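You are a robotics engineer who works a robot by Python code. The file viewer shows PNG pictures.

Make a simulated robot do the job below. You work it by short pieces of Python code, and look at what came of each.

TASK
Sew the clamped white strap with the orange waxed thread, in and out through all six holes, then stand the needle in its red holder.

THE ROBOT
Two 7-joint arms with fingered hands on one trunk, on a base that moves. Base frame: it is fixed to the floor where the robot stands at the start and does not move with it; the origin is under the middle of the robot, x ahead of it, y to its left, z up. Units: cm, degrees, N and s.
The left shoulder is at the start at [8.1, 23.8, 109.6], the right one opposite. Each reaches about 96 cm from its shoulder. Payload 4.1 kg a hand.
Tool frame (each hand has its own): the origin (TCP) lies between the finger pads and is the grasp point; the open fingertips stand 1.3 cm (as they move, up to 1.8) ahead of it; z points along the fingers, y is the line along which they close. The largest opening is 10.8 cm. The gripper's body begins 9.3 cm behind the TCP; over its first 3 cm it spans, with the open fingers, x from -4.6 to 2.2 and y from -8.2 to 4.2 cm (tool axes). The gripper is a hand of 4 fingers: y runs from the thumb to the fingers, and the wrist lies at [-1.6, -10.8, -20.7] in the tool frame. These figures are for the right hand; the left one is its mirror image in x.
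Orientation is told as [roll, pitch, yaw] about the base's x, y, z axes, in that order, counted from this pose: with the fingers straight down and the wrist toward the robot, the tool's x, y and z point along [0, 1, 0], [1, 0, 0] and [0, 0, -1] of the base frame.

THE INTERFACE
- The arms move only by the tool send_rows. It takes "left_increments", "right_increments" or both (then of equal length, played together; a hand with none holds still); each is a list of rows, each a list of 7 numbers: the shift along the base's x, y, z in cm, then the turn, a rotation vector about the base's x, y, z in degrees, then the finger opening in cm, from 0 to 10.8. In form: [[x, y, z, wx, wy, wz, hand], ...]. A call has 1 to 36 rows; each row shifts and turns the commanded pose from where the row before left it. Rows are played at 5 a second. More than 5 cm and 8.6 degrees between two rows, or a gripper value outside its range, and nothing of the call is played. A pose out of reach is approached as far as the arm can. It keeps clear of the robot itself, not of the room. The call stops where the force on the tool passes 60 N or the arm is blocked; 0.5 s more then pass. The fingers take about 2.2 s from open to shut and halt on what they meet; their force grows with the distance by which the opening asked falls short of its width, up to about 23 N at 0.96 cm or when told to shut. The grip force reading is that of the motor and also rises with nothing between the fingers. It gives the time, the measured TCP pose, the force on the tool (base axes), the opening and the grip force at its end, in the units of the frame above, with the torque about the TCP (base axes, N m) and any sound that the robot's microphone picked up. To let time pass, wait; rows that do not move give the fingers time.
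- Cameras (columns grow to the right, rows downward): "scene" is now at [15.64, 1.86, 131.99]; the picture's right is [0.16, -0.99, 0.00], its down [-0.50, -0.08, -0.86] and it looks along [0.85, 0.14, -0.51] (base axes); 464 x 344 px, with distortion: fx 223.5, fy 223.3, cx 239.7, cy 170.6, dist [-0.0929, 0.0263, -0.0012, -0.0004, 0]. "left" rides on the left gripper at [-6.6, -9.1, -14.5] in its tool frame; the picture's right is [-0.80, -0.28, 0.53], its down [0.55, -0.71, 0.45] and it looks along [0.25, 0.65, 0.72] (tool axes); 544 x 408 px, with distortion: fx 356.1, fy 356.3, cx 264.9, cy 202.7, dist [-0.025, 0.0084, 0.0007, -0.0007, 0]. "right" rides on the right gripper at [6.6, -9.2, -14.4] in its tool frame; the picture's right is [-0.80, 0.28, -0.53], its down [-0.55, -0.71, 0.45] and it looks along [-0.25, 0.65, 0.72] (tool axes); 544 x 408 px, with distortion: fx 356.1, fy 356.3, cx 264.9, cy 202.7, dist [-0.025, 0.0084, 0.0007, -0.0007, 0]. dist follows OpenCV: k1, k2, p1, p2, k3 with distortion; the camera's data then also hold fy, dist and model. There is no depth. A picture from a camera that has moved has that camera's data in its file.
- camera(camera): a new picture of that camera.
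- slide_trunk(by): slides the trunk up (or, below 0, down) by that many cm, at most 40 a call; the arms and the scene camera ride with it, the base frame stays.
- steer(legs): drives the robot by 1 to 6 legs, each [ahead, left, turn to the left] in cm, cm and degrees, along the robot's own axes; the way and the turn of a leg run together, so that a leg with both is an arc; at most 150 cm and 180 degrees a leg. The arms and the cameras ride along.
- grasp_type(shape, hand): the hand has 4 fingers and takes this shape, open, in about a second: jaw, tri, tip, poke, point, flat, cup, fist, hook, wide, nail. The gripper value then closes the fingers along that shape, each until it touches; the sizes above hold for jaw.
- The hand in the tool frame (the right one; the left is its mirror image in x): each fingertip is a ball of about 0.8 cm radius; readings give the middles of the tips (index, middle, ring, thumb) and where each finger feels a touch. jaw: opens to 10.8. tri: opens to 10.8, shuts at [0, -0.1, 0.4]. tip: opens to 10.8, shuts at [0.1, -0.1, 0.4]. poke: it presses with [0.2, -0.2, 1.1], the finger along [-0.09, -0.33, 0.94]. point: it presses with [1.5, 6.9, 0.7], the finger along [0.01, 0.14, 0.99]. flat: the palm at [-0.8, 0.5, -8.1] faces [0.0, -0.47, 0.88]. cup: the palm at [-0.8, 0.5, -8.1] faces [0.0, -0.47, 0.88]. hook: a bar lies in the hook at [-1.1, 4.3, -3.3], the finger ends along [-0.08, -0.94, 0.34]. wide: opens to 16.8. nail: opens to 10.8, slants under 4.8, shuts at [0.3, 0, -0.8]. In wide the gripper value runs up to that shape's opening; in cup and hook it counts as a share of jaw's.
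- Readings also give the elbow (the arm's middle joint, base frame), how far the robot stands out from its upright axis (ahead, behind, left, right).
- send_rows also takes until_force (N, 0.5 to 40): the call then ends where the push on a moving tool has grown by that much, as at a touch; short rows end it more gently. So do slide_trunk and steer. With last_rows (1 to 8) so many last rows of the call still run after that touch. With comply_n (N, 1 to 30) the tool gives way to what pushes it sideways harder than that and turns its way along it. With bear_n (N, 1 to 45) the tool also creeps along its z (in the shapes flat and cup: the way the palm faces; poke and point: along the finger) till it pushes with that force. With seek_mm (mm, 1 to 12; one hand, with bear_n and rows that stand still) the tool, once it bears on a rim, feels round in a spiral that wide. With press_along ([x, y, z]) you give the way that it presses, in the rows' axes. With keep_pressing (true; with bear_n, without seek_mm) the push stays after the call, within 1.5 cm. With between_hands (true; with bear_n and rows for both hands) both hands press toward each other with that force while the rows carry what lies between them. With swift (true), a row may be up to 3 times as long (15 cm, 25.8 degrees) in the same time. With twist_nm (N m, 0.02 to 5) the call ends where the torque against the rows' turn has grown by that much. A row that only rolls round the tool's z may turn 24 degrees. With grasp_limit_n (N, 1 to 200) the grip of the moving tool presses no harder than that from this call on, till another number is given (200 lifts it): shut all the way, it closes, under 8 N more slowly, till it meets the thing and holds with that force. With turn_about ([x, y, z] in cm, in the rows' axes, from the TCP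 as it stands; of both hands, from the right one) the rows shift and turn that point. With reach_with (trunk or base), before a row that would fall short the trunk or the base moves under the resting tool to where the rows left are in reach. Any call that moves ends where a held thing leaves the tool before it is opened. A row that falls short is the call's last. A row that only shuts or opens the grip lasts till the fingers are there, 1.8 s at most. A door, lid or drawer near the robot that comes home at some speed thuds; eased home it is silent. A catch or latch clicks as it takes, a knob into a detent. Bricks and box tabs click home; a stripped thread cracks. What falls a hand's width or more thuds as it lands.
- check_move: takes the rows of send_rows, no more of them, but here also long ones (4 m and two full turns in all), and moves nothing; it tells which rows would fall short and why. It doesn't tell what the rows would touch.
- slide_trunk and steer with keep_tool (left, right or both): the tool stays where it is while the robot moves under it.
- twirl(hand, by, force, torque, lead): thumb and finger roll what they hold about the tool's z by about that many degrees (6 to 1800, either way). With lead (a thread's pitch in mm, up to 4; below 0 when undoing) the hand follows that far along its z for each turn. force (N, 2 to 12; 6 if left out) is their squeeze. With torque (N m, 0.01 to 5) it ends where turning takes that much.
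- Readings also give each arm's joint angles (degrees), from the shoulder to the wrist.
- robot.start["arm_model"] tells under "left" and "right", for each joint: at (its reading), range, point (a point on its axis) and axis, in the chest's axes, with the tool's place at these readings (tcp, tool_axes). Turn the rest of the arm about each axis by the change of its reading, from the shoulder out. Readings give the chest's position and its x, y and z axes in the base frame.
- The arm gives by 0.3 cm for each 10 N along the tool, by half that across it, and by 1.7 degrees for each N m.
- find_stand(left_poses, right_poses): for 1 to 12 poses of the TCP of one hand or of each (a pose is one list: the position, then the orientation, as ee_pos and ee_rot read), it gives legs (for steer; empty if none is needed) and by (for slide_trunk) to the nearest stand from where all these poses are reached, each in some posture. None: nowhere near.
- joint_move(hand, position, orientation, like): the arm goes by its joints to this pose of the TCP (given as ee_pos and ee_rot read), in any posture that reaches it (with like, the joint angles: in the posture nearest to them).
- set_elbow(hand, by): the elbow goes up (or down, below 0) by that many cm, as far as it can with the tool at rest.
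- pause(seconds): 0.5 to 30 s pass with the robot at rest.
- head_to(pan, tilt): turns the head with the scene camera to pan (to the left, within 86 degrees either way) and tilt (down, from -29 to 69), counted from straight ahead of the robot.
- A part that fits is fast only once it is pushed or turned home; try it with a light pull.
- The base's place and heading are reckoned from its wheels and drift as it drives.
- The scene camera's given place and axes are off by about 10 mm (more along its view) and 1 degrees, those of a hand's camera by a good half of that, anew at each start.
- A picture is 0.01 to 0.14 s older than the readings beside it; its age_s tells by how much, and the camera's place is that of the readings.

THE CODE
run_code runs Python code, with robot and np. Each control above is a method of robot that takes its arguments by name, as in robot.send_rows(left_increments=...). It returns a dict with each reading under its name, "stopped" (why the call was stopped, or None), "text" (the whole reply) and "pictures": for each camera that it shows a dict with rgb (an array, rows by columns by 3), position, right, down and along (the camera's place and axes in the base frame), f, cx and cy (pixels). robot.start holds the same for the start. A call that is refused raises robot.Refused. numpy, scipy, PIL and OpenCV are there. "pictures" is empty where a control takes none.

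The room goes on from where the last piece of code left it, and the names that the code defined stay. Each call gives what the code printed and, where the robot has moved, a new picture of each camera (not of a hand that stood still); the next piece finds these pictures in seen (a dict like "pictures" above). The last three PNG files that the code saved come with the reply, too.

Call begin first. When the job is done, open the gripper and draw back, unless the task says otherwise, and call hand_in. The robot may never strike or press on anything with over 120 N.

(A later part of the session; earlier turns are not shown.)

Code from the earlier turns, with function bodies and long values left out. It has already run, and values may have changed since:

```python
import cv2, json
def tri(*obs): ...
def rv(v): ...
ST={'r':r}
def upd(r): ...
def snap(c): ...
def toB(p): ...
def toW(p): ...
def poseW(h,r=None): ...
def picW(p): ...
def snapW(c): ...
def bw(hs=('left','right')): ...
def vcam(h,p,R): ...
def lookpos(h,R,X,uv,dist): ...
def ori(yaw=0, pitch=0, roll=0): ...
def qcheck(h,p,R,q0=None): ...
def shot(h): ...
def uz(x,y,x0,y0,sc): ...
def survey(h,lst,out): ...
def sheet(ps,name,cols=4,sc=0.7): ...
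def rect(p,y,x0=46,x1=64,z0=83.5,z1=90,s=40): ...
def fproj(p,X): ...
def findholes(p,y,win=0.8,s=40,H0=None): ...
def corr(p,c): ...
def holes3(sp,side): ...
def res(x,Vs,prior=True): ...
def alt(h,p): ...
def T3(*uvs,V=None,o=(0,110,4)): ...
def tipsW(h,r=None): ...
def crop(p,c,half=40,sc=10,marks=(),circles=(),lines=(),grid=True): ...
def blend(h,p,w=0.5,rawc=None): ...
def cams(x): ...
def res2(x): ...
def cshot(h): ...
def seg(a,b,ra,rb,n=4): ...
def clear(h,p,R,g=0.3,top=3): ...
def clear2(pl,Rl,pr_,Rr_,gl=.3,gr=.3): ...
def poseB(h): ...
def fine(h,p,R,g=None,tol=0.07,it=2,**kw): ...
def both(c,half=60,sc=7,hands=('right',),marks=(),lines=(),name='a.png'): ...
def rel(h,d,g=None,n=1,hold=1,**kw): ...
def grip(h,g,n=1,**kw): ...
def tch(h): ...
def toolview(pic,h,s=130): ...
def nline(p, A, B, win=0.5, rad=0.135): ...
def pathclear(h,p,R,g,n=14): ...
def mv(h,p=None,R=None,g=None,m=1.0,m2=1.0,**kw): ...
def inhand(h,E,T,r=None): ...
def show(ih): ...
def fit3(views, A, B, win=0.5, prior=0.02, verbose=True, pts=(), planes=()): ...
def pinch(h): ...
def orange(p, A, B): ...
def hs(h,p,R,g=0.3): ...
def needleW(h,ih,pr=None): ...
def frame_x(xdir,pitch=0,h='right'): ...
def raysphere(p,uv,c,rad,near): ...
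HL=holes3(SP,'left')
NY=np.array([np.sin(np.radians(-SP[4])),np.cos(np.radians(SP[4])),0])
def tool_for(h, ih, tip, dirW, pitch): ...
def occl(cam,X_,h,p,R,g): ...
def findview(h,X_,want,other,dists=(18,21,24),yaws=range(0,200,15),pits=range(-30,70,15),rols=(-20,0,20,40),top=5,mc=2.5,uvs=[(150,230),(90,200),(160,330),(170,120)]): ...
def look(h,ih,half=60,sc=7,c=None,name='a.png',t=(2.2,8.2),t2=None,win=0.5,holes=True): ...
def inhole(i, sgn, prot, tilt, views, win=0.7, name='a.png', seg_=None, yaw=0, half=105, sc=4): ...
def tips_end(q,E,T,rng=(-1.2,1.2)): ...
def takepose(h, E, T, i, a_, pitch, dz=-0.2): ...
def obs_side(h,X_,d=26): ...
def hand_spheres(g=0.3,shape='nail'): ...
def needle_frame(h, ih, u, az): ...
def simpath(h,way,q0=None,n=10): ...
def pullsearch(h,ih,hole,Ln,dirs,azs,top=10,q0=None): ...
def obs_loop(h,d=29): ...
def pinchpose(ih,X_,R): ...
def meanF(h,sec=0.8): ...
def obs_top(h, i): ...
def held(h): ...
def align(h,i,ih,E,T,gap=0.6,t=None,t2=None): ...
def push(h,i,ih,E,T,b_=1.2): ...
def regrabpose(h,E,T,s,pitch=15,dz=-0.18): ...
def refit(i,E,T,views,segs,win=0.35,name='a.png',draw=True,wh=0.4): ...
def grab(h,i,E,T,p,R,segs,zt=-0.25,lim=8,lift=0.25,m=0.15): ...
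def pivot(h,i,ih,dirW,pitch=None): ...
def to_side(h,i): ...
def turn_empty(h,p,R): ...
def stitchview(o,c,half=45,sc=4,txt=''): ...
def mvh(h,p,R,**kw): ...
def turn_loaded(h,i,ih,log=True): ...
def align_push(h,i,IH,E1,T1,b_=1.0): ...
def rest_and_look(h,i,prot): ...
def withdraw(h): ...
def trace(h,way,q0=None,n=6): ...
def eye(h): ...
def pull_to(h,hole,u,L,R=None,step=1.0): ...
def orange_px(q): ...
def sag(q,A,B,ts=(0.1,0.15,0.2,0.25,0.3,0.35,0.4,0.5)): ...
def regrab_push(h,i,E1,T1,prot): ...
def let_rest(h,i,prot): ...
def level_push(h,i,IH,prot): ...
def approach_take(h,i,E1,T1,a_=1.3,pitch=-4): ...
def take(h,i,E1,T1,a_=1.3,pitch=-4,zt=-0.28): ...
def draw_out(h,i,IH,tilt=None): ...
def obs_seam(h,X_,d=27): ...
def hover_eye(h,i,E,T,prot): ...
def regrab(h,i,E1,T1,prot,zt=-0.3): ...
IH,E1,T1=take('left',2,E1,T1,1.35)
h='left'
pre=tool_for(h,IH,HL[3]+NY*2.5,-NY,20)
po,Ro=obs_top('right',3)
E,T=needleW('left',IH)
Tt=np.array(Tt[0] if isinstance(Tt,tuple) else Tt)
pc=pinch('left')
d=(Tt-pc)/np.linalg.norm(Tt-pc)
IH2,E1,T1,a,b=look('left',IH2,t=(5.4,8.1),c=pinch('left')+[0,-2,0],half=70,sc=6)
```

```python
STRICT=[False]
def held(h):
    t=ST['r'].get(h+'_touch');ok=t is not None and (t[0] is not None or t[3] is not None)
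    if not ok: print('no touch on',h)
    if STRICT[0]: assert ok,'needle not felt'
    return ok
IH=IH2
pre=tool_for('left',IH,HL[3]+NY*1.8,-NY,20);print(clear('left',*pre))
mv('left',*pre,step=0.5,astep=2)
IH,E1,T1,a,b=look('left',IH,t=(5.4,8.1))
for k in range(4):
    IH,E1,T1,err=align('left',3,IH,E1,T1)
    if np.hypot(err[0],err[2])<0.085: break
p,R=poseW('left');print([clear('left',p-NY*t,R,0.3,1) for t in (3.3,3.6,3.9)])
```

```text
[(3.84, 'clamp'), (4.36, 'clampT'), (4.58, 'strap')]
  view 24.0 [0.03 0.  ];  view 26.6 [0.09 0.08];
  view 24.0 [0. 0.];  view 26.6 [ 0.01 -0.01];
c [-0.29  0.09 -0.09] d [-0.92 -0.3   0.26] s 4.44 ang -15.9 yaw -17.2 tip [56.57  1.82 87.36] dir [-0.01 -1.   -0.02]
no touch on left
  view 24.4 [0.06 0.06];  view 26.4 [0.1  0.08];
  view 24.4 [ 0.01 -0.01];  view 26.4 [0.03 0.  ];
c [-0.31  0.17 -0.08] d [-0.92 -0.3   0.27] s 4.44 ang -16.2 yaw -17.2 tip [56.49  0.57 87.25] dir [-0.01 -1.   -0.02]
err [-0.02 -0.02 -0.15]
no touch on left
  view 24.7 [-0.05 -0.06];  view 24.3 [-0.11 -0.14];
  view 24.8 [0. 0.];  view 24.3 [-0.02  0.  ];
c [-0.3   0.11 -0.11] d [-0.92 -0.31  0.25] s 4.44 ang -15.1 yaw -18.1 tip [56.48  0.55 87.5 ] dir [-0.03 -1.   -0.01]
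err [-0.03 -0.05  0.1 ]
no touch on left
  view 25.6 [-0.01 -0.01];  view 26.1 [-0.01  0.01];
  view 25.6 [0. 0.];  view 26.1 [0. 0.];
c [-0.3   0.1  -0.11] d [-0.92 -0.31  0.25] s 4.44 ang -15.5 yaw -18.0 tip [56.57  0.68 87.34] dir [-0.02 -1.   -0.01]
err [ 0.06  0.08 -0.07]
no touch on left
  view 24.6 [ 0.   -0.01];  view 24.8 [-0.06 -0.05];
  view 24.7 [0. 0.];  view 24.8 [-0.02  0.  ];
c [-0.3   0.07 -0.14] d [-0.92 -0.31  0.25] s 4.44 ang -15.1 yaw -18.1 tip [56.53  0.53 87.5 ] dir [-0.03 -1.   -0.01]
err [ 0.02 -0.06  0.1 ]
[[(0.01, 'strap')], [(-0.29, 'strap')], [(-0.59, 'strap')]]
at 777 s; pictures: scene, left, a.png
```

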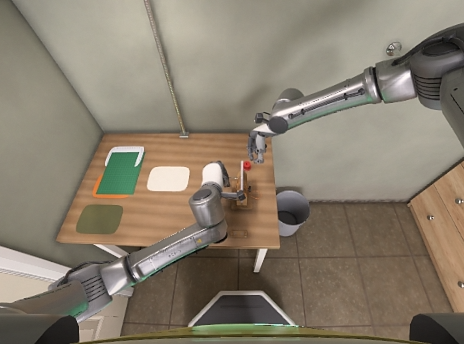

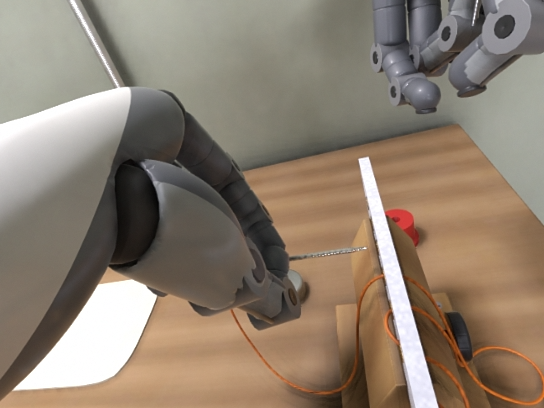

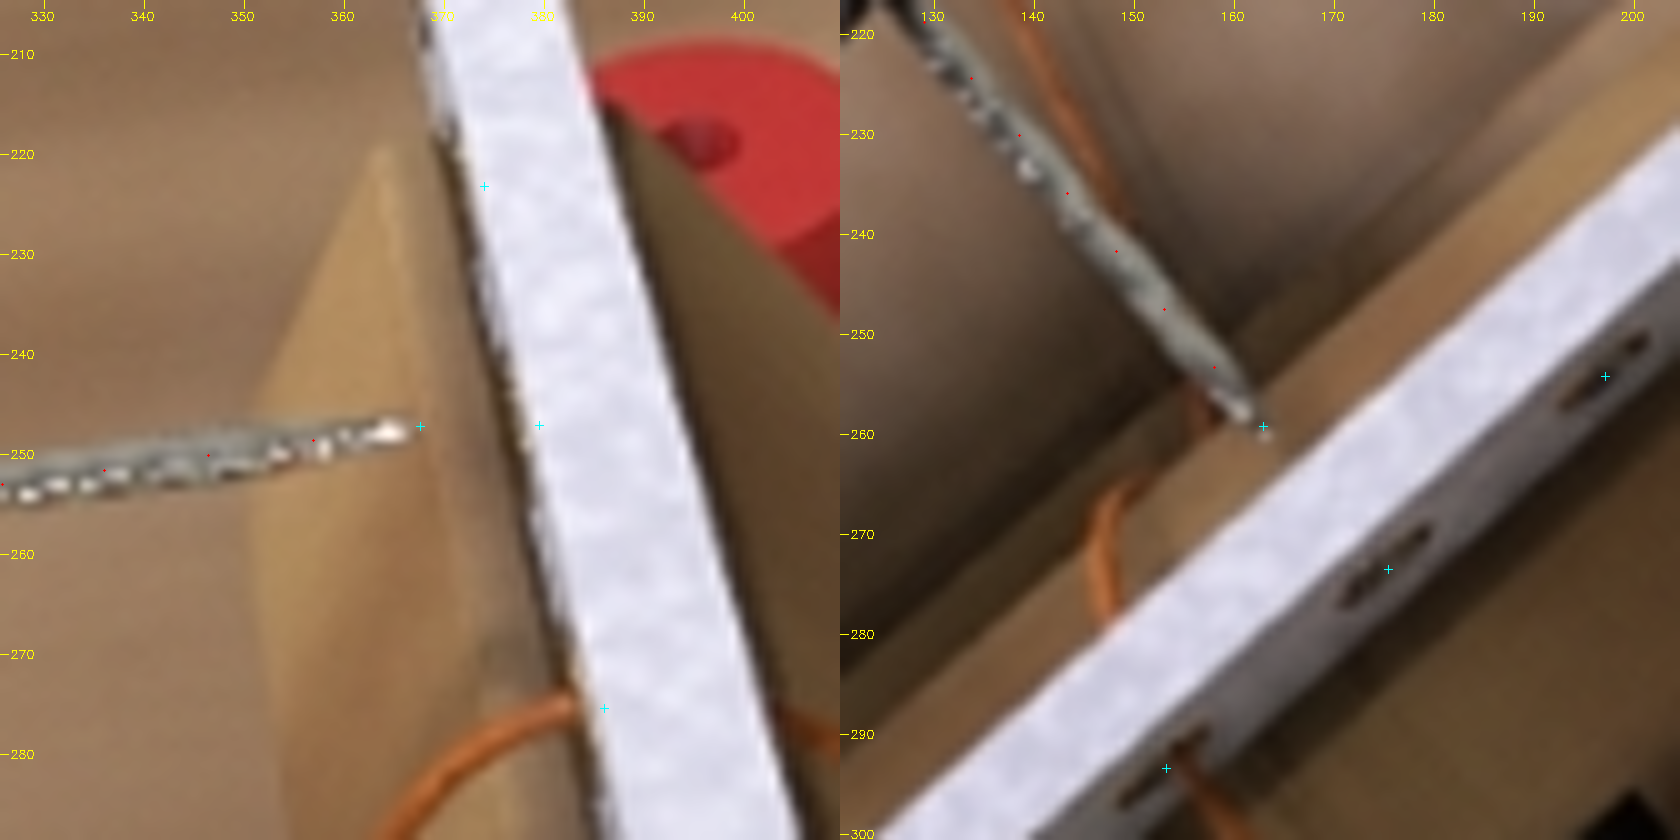

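```python
h='left'
r=rel(h,-NY*2.0+[-0.02,0,-0.07],n=7,until_force=2.5);tch(h)
dW=rv([0,0,-11])@(-NY);pivot(h,3,IH,dW)
E1,T1=needleW(h,IH);a=cshot('left');b=cshot('right');E1,T1=refit(3,E1,T1,[a,b],[(5.3,6.7),(5.0,6.4)]);IH=inhand(h,E1,T1);print(show(IH))
p,R=poseW(h);print([clear(h,p+dW*t,R,1.25,1) for t in (1.0,1.3,1.6,1.9)])
```

```text
left tips [-0.44, 0.55, -0.71] [-0.26, -0.45, -0.93] touch None w 0.0 gf 3.2 F [ 0.84  0.18 -0.4 ] mean None
no touch on left
  view 25.5 [0.06 0.08];  view 23.4 [0.04 0.08];
  view 25.4 [0.   0.01];  view 23.4 [ 0.01 -0.01];
tilt -0.5 yaw -9.6 off hole [-0.03  0.    0.02] prot 0.67
c [-0.32  0.1  -0.18] d [-0.92 -0.29  0.27] s 4.43 ang -16.3 yaw -16.7
[[(1.06, 'strap')], [(0.77, 'strap')], [(0.48, 'strap')], [(0.18, 'strap')]]
at 780 s; pictures: scene, left, a.png
```

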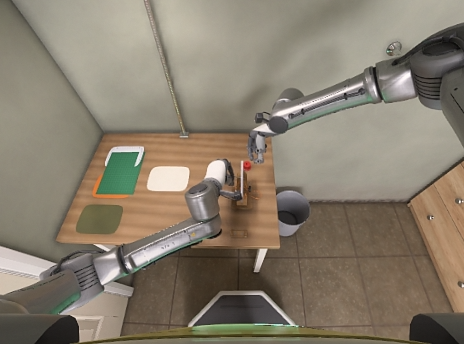

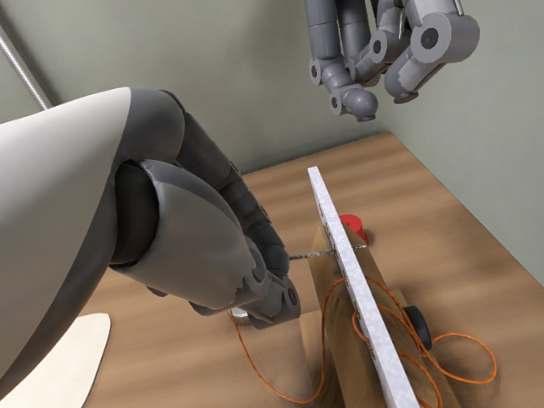

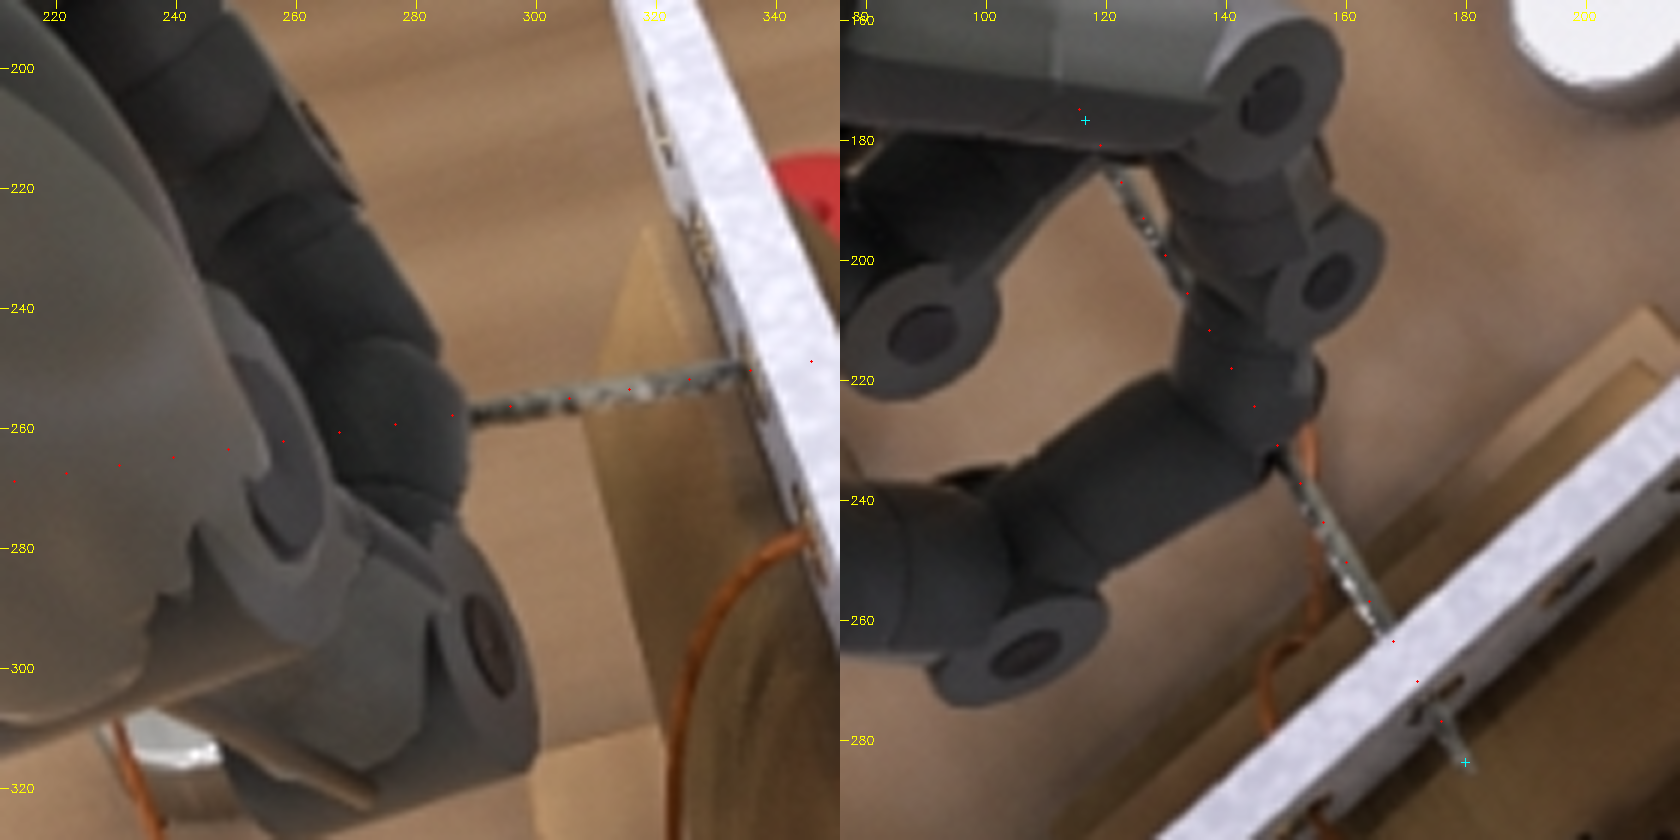

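```python
d=(T1-E1)/8.5
r=rel(h,d*1.7,n=5,until_force=2.5);tch(h)
for lim in (10,12,15):
    grip(h,0,4,grasp_limit_n=lim);tch(h)
E1,T1=needleW(h,IH);a=cshot('left');b=cshot('right');E1,T1=refit(3,E1,T1,[a,b],[(6.6,8.2),(6.6,8.2)]);print(show(inhand(h,E1,T1)))
```

```text
left tips [-0.31, 0.55, -0.68] [-0.26, -0.45, -0.93] touch None w 0.0 gf 3.6 F [-0.09 -0.59 -0.3 ] mean None
left tips [-0.38, 0.52, -0.72] [-0.26, -0.45, -0.93] touch None w 0.0 gf 3.9 F [ 0.29  0.56 -0.5 ] mean [-0.17 -0.26  0.05]
left tips [-0.38, 0.52, -0.72] [-0.26, -0.45, -0.93] touch None w 0.0 gf 4.5 F [0.29 0.56 0.5 ] mean [ 0.23 -0.22  0.02]
left tips [-0.38, 0.52, -0.72] [-0.26, -0.45, -0.93] touch None w 0.0 gf 4.9 F [-0.37 -1.16  0.3 ] mean [ 0.22 -0.07 -0.09]
  view 25.4 [-0.07 -0.09];  view 24.0 [-0.07 -0.1 ];
  view 25.5 [ 0.04 -0.01];  view 24.0 [-0.01  0.  ];
tilt 2.4 yaw -11.0 off hole [ 0.03 -0.    0.11] prot 2.48
c [-0.25  0.03  0.  ] d [-0.93 -0.3   0.21] s 4.42 ang -13.0 yaw -17.2
at 784 s; pictures: scene, left, a.png
```

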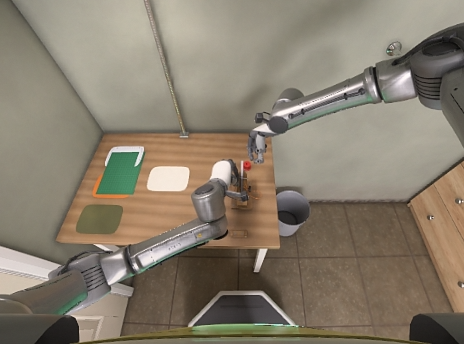

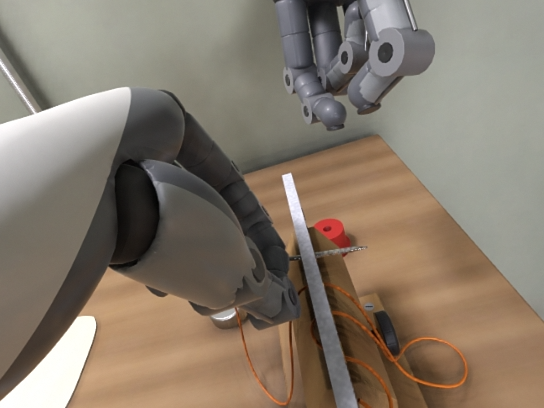

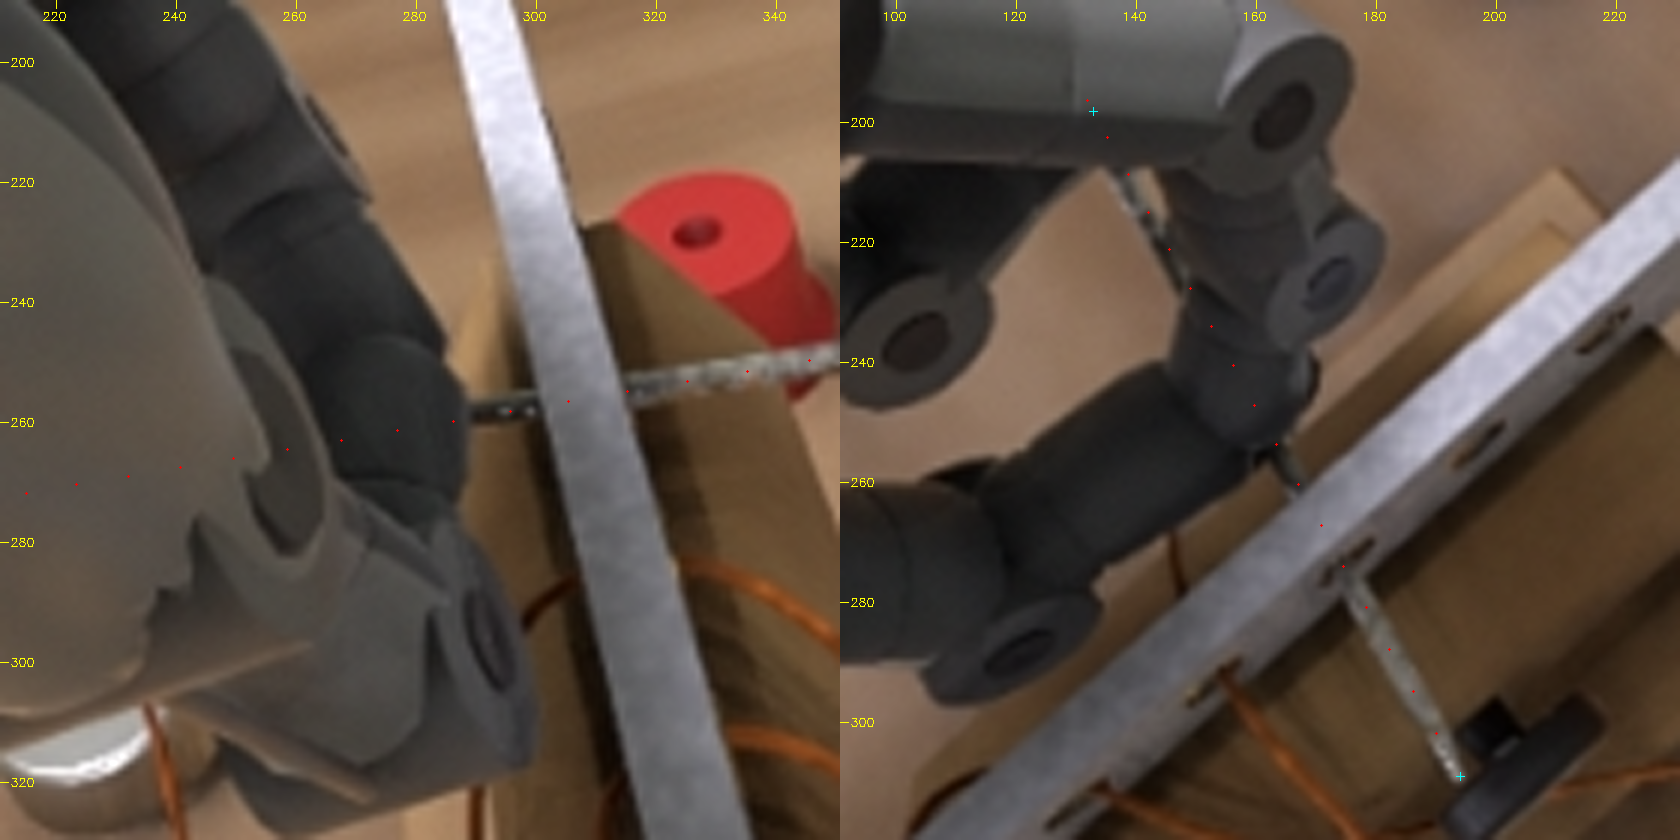

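```python
STRICT[0]=True
grip(h,1.25,1,grasp_limit_n=8);upd(robot.pause(seconds=0.8));tch(h);a=cshot(h);b=cshot('right')
E1,T1=inhole(3,-1,2.35,23,[a,b],seg_=[(6.5,8.2),(6.5,8.2)],half=70,sc=6,win=0.8,yaw=0)
```

```text
left tips [-0.18, 1.51, -0.76] [-0.21, -1.5, -0.94] touch None w 1.19 gf 0.0 F [-0.44 -0.24  0.6 ] mean [-0.01  0.33  0.22]
  view 26.8 [-0.08 -0.43];  view 24.0 [-0.24 -0.69];
  view 28.2 [0.   0.01];  view 23.3 [ 0.   -0.01];
tilt 23.7 yaw -17.6 off hole [-0.01  0.    0.05]
at 786 s; pictures: scene, left, a.png
```

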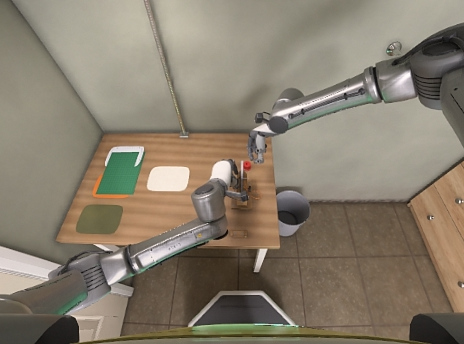

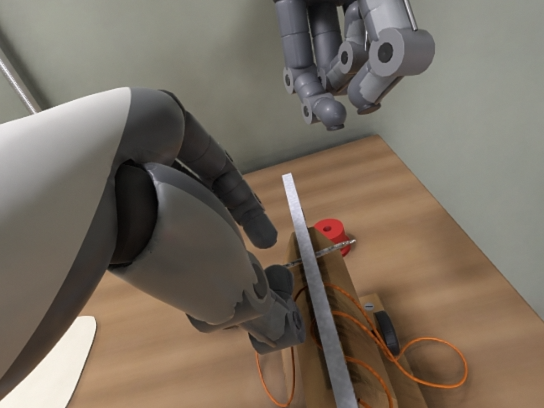

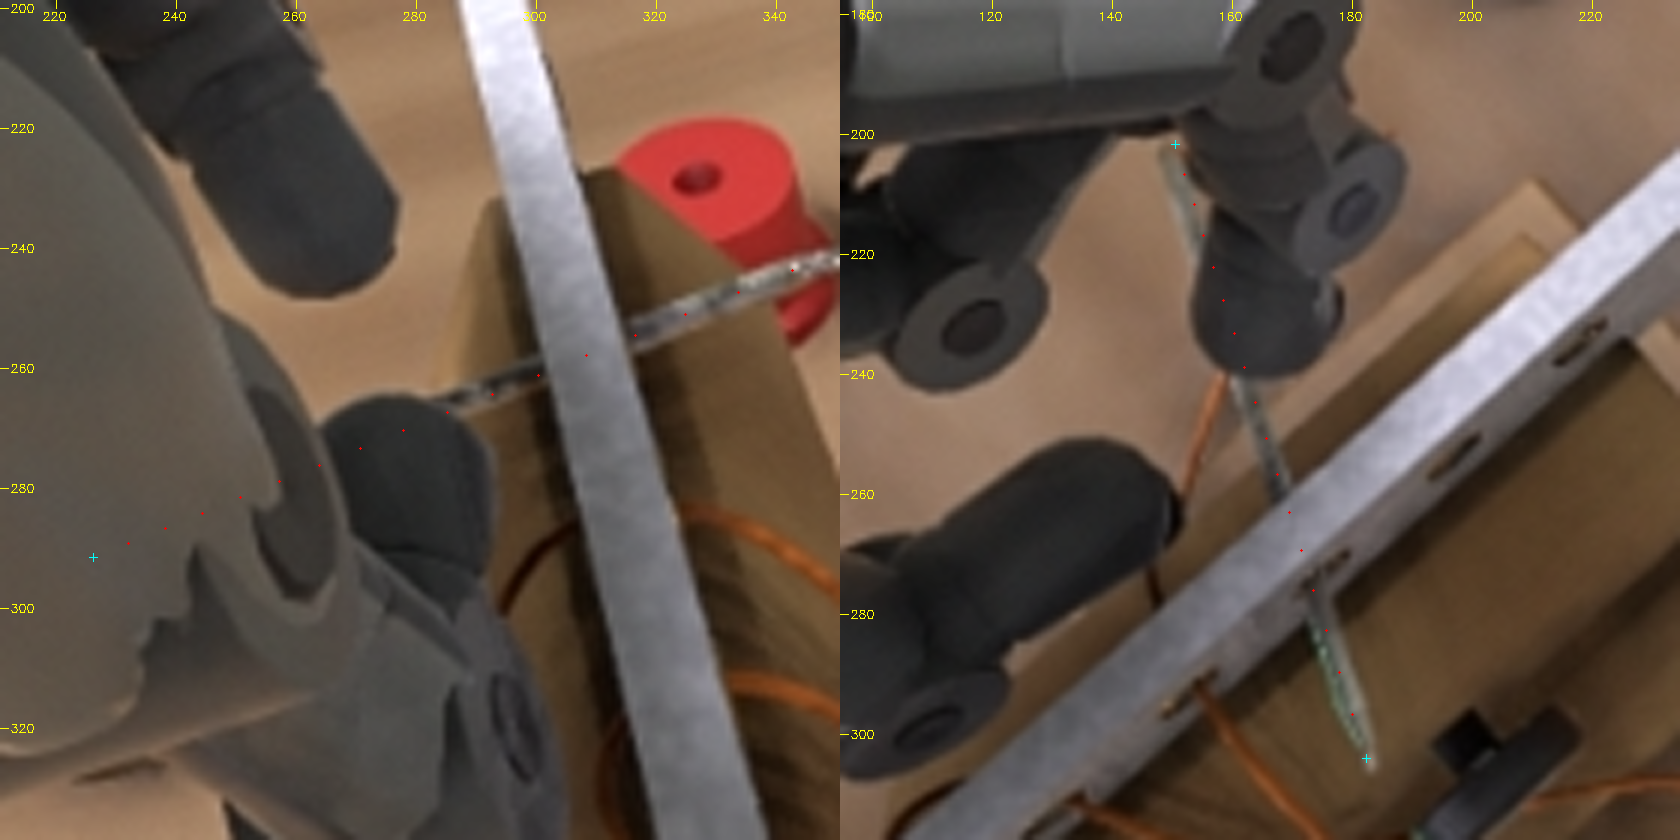

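```python
d=(T1-E1)/8.5;E1=E1+0.14*d;T1=T1+0.14*d
for s in (4.6,5.0,5.4):
    p2,R2=regrabpose(h,E1,T1,s,dz=-0.25);print(s,clear(h,p2,R2,1.3))
p2,R2=regrabpose(h,E1,T1,5.2,dz=-0.25)
rel(h,[0,0.5,1.0],hold=0,g=1.3);mv(h,p2-1.6*R2[:,2],R2,step=1,astep=5,m=0.1);fine(h,p2-1.6*R2[:,2],R2,it=1)
a=cshot(h);b=cshot('right');E1,T1=refit(3,E1,T1,[a,b],[(6.5,8.2),(6.5,8.2)],win=0.5,name='b.png');print(show(inhand(h,E1,T1)))
```

```text
4.6 [(0.48, 'strap'), (0.6, 'clampT'), (1.24, 'clamp')]
5.0 [(0.72, 'clampT'), (0.83, 'strap'), (1.1, 'clamp')]
5.4 [(0.92, 'clampT'), (1.03, 'clamp'), (1.17, 'strap')]
  view 16.6 [-0.02  0.  ];  view 22.6 [0.   0.06];
  view 16.5 [0. 0.];  view 22.7 [0. 0.];
tilt 23.4 yaw -16.0 off hole [-0.02  0.    0.01] prot 2.25
c [-0.01 -0.11  1.19] d [-0.98 -0.    0.21] s 5.41 ang -11.9 yaw -0.1
at 789 s; pictures: scene, left, b.png
```

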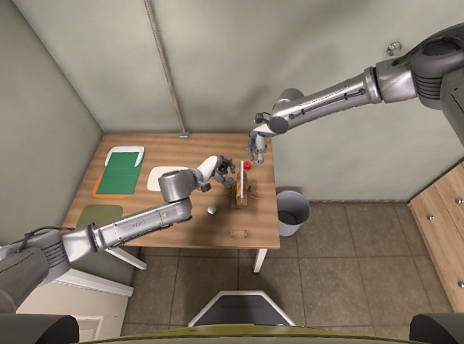

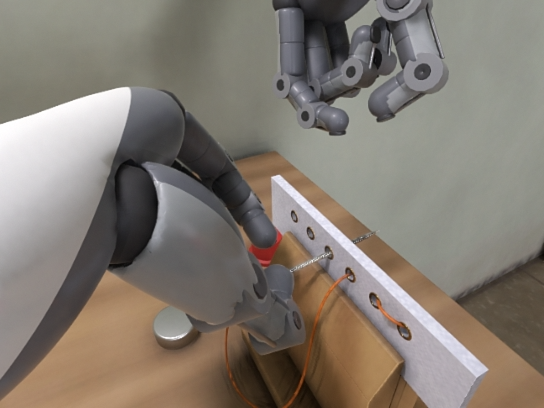

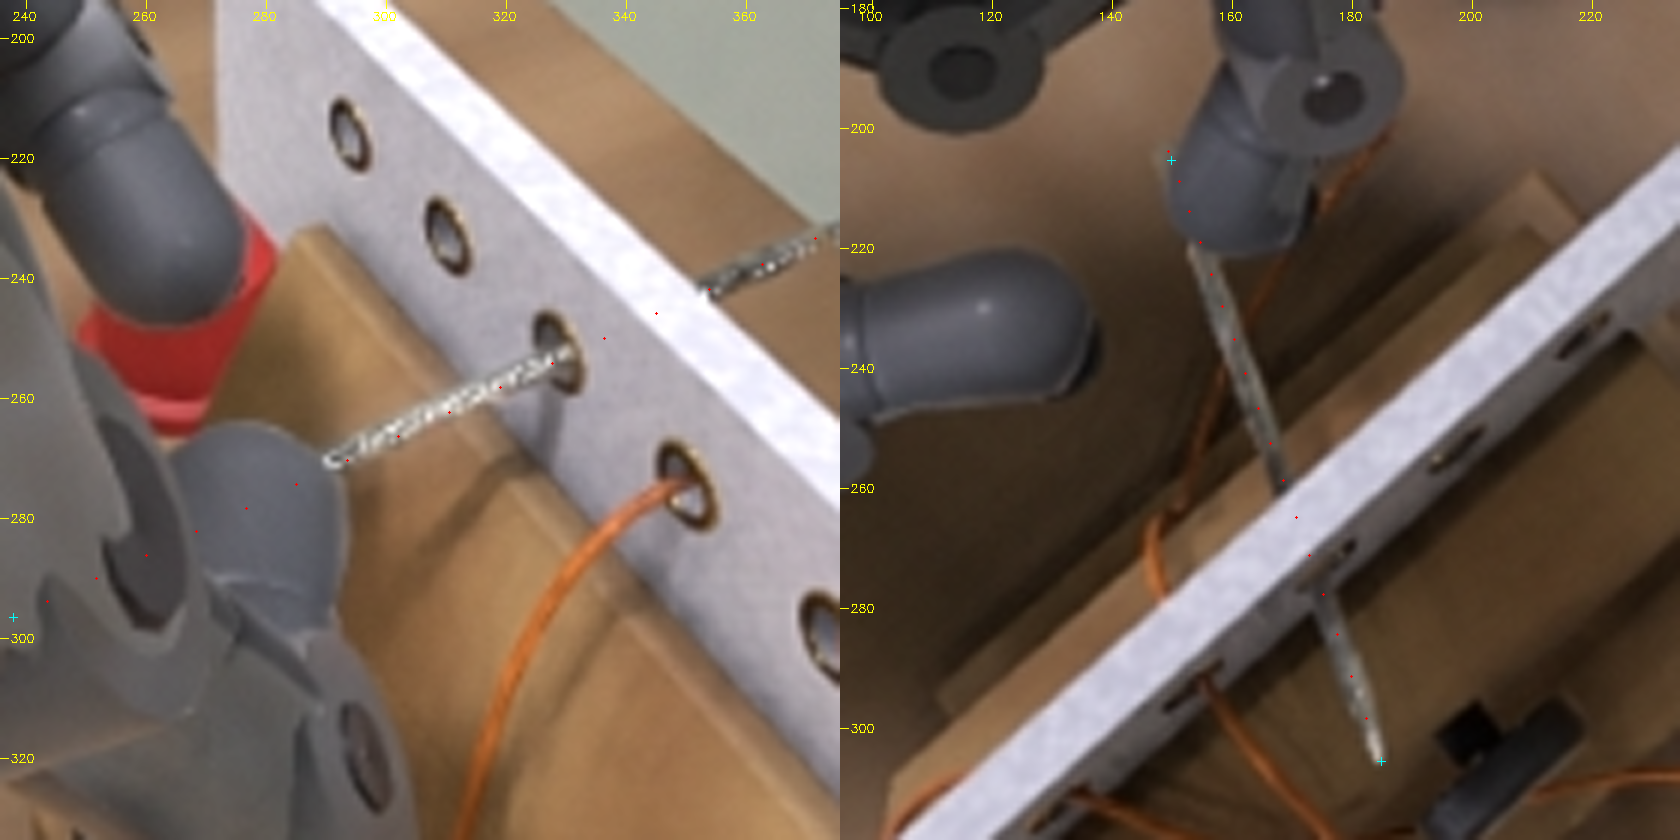

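```python
p2,R2=regrabpose(h,E1,T1,5.0,dz=-0.25)
E1,T1,ih=grab(h,3,E1,T1,p2,R2,[(6.5,8.2),(6.5,8.2)],zt=-0.33)
a=cshot(h);b=cshot('right');E1,T1=refit(3,E1,T1,[a,b],[(6.5,8.2),(6.5,8.2)],name='b.png');IH=inhand(h,E1,T1);print(show(IH))
d=(T1-E1)/8.5;r=rel(h,-d*4.2,n=10,until_force=2.5);held(h);tch(h)
pre=tool_for(h,IH,HL[3]+NY*2.0,-NY,20);mvh(h,*pre,step=0.6,astep=3);tch(h)
IH,E1,T1,a,b=look('left',IH,t=(4.7,8.1))
```

```text
view 18.3 [-0.09 -0.06];  view 21.1 [0.03 0.04];
  view 18.4 [-0.04  0.01];  view 21.5 [0.01 0.  ];
tilt 23.3 yaw -15.1 off hole [-0.04  0.   -0.1 ] prot 2.29
c [-0.29  0.1  -0.15] d [-0.98 -0.01  0.21] s 4.84 ang -12.0 yaw -0.4
  view 16.4 [0.08 0.15];  view 22.6 [0. 0.];
  view 16.2 [0. 0.];  view 22.0 [-0.01  0.01];
tilt 25.0 yaw -13.9 off hole [-0.03  0.   -0.01] prot 2.25
c [-0.32 -0.23 -0.31] d [-0.98  0.02  0.18] s 4.89 ang -10.6 yaw 1.0
  view 15.7 [-0.04 -0.02];  view 20.4 [ 0.01 -0.02];
  view 15.7 [-0.02  0.01];  view 20.5 [0.01 0.  ];
tilt 26.3 yaw -14.9 off hole [-0.02  0.   -0.07] prot 2.28
c [-0.3   0.07 -0.27] d [-0.99  0.01  0.16] s 4.84 ang -9.0 yaw 0.4
left tips [-0.3, 0.68, -0.74] [-0.38, -0.56, -0.98] touch [[-0.28, 0.04, -0.57], None, None, [-0.2, -0.13, -0.43]] w 0.0 gf 5.3 F [-0.41  0.67  2.9 ] mean [0.03 0.11 0.95]
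left tips [-0.35, 0.64, -0.83] [-0.32, -0.49, -0.87] touch [[-0.3, 0.11, -0.39], None, None, [-0.24, -0.04, -0.29]] w 0.0 gf 5.3 F [-0.34 -0.96  0.8 ] mean None
  view 16.1 [0.05 0.11];  view 20.4 [0.   0.06];
  view 15.9 [0. 0.];  view 20.1 [-0.01  0.01];
tilt 26.4 yaw -12.0 off hole [-0.04  0.    0.  ] prot 2.23
c [-0.28 -0.05 -0.07] d [-0.98  0.05  0.17] s 4.77 ang -9.6 yaw 3.0
STOPPED stopped in row 3 (left hand): the force on the tool changed by as much as was asked; the commanded pose now lies on the row's line, as far along as the tool got
left tips [-0.4, 0.52, -0.84] [-0.32, -0.58, -0.89] touch [[-0.19, 0.1, -0.27], None, None, [-0.05, -0.01, -0.08]] w 0.0 gf 8.1 F [0.7  2.02 2.2 ] mean None
left tips [-0.4, 0.52, -0.84] [-0.31, -0.59, -0.76] touch [[-0.15, 0.09, -0.19], None, None, [-0.08, 0.06, -0.02]] w 0.0 gf 7.8 F [ 0.26 -0.95  0.4 ] mean None
  view 26.3 [ 0.1 -0.2];  view 24.5 [0.09 0.08];
  view 26.3 [ 0.04 -0.01];  view 24.4 [ 0.01 -0.01];
c [-0.28  0.07 -0.12] d [-0.97  0.01  0.24] s 4.75 ang -13.7 yaw 0.5 tip [56.48  1.82 86.85] dir [-0.03 -1.   -0.08]
at 799 s; pictures: scene, left, b.png, a.png
```

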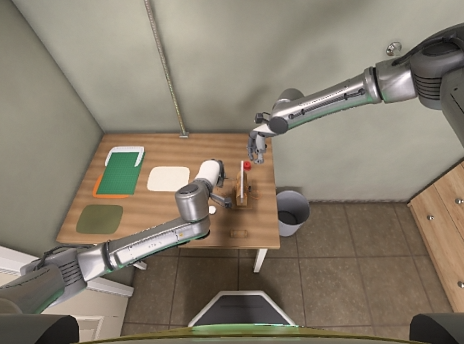

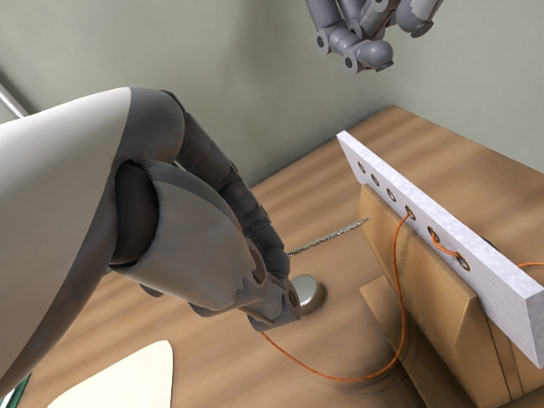

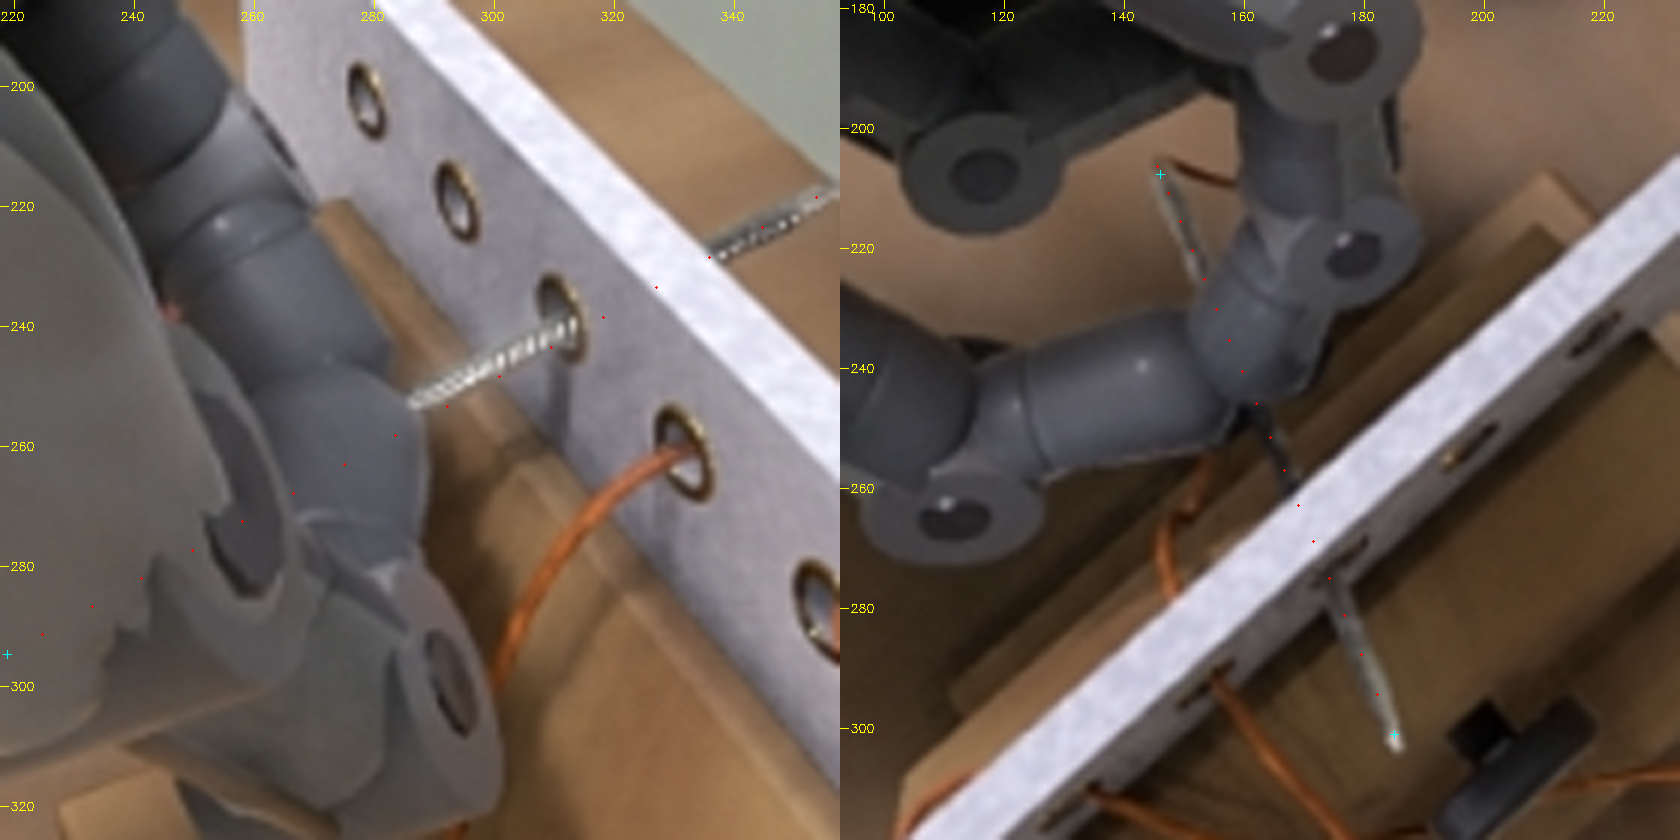

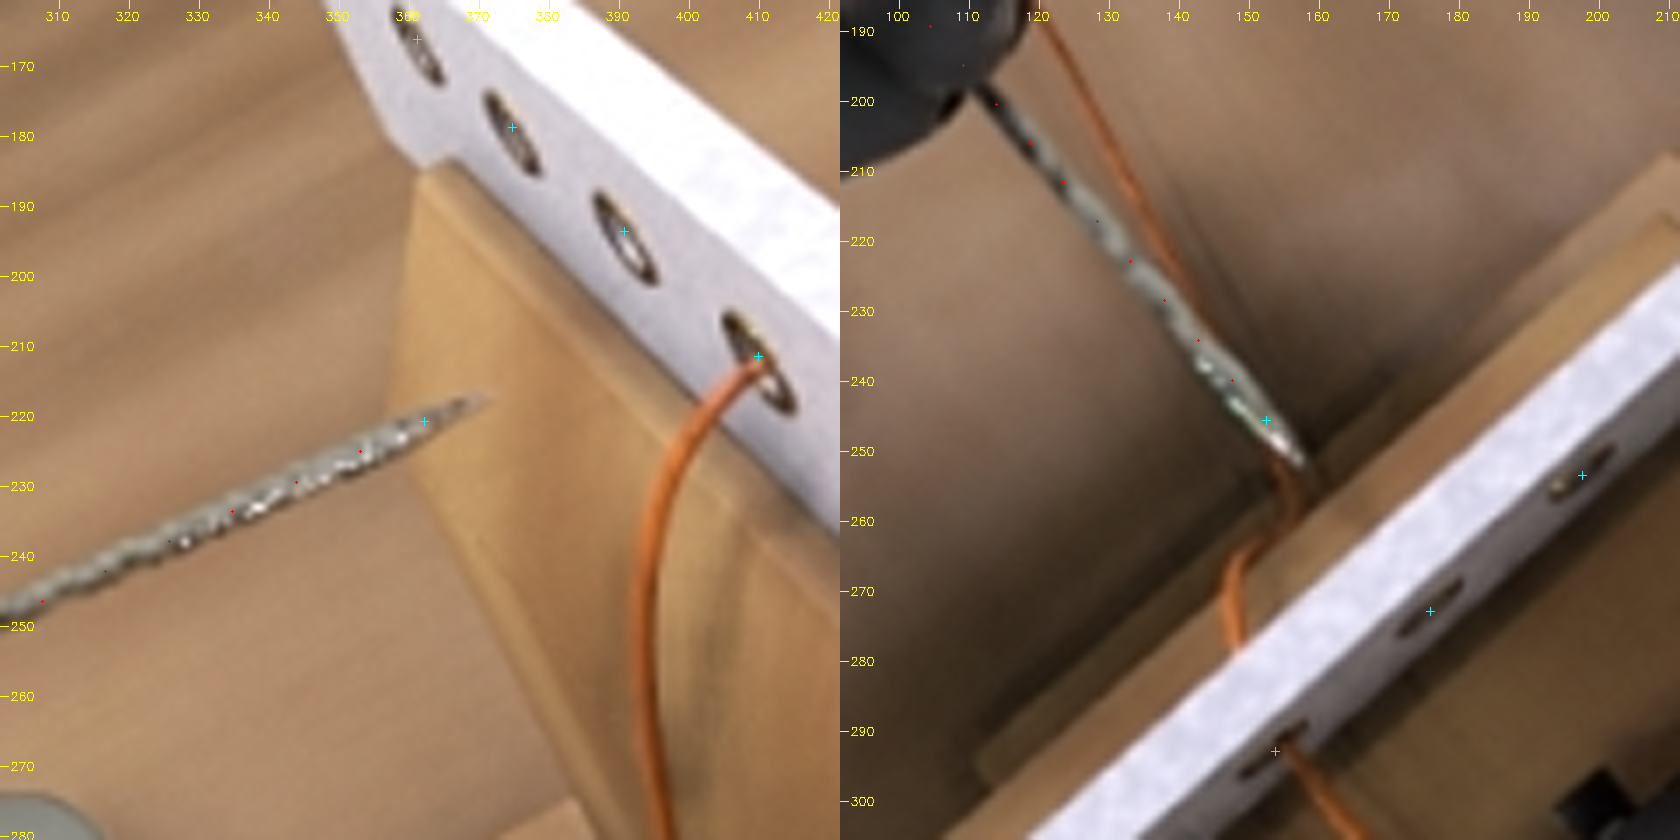

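```python
IH['s']+=0.55
po,Ro=obs_loop('right',26);p,R=poseW('right');mv('right',p+[0,-5,1],R,step=2);mv('right',po+[-1.5,0.3,0.3],Ro,step=2.5)
ims=[];cc=np.array([53.5,-2.5,83])
def sv(o,hole,half=100,sc=2.7): ims.append(stitchview(o,cc,half=half,sc=sc,txt='%.1f'%np.linalg.norm(eye(h)-hole)))
mvh(h,[57,11,95],ori(-5,24,0),step=1.2)
mvh(h,[59,14,104],ori(-5,30,0),step=1.2);sv('right',HL[2])
mvh(h,[63,15,112],ori(-5,40,0),step=1);sv('right',HL[2])
mvh(h,[65,15.5,117],ori(-5,46,0),step=0.7);sv('right',HL[2]);tch(h)
sheet(ims,'a.png',3,1)
```

```text
left tips [-0.31, 0.55, -0.63] [-0.36, -0.61, -0.74] touch [[-0.22, 0.09, -0.24], None, None, [-0.12, -0.04, -0.03]] w 0.0 gf 8.2 F [ 0.2   0.68 -0.3 ] mean None
at 812 s; pictures: scene, right, left, a.png
```

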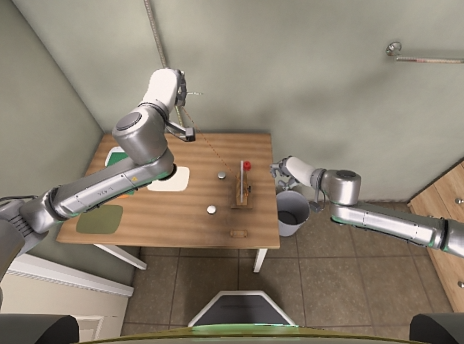

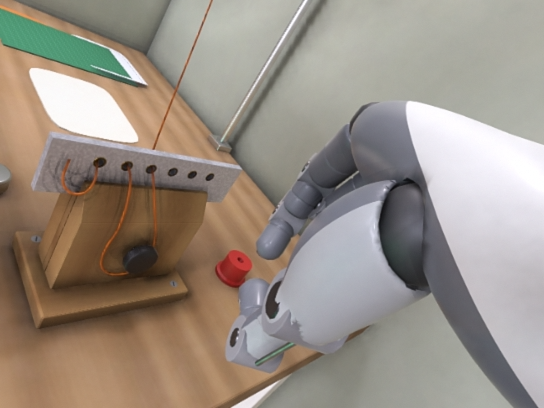

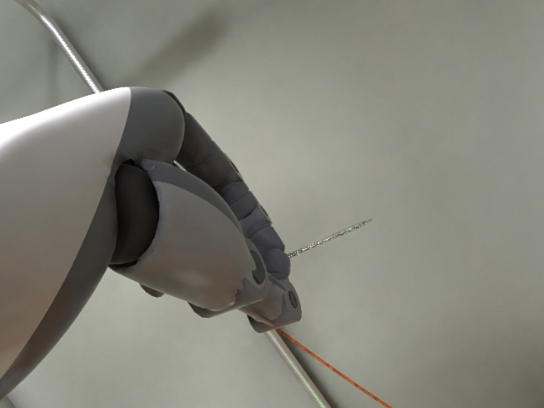

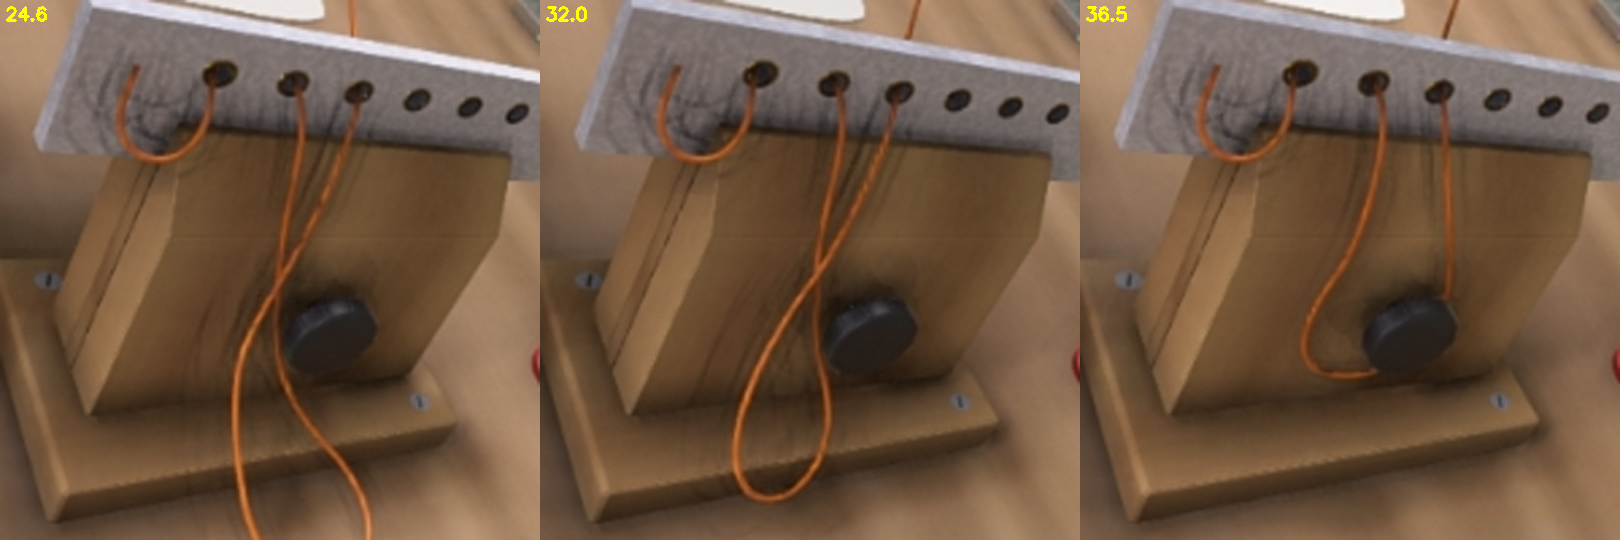

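```python
ims=[];cc=np.array([54.3,-3,82.5]);sv('right',HL[2],half=55,sc=5)
u=eye(h)-HL[2];L0=np.linalg.norm(u);u/=L0
for dL in (1.0,2.0):
    pull_to(h,HL[2],u,L0+dL,step=0.2);upd(robot.pause(seconds=0.5));sv('right',HL[2],half=55,sc=5)
sheet(ims,'a.png',3,1);tch(h)
```

```text
left tips [-0.31, 0.55, -0.63] [-0.36, -0.61, -0.74] touch [[-0.16, 0.05, -0.06], None, None, [-0.16, 0.01, -0.02]] w 0.0 gf 7.6 F [ 0.55 -0.38 -1.2 ] mean [-0.02 -0.27 -0.32]
at 816 s; pictures: scene, left, a.png
```

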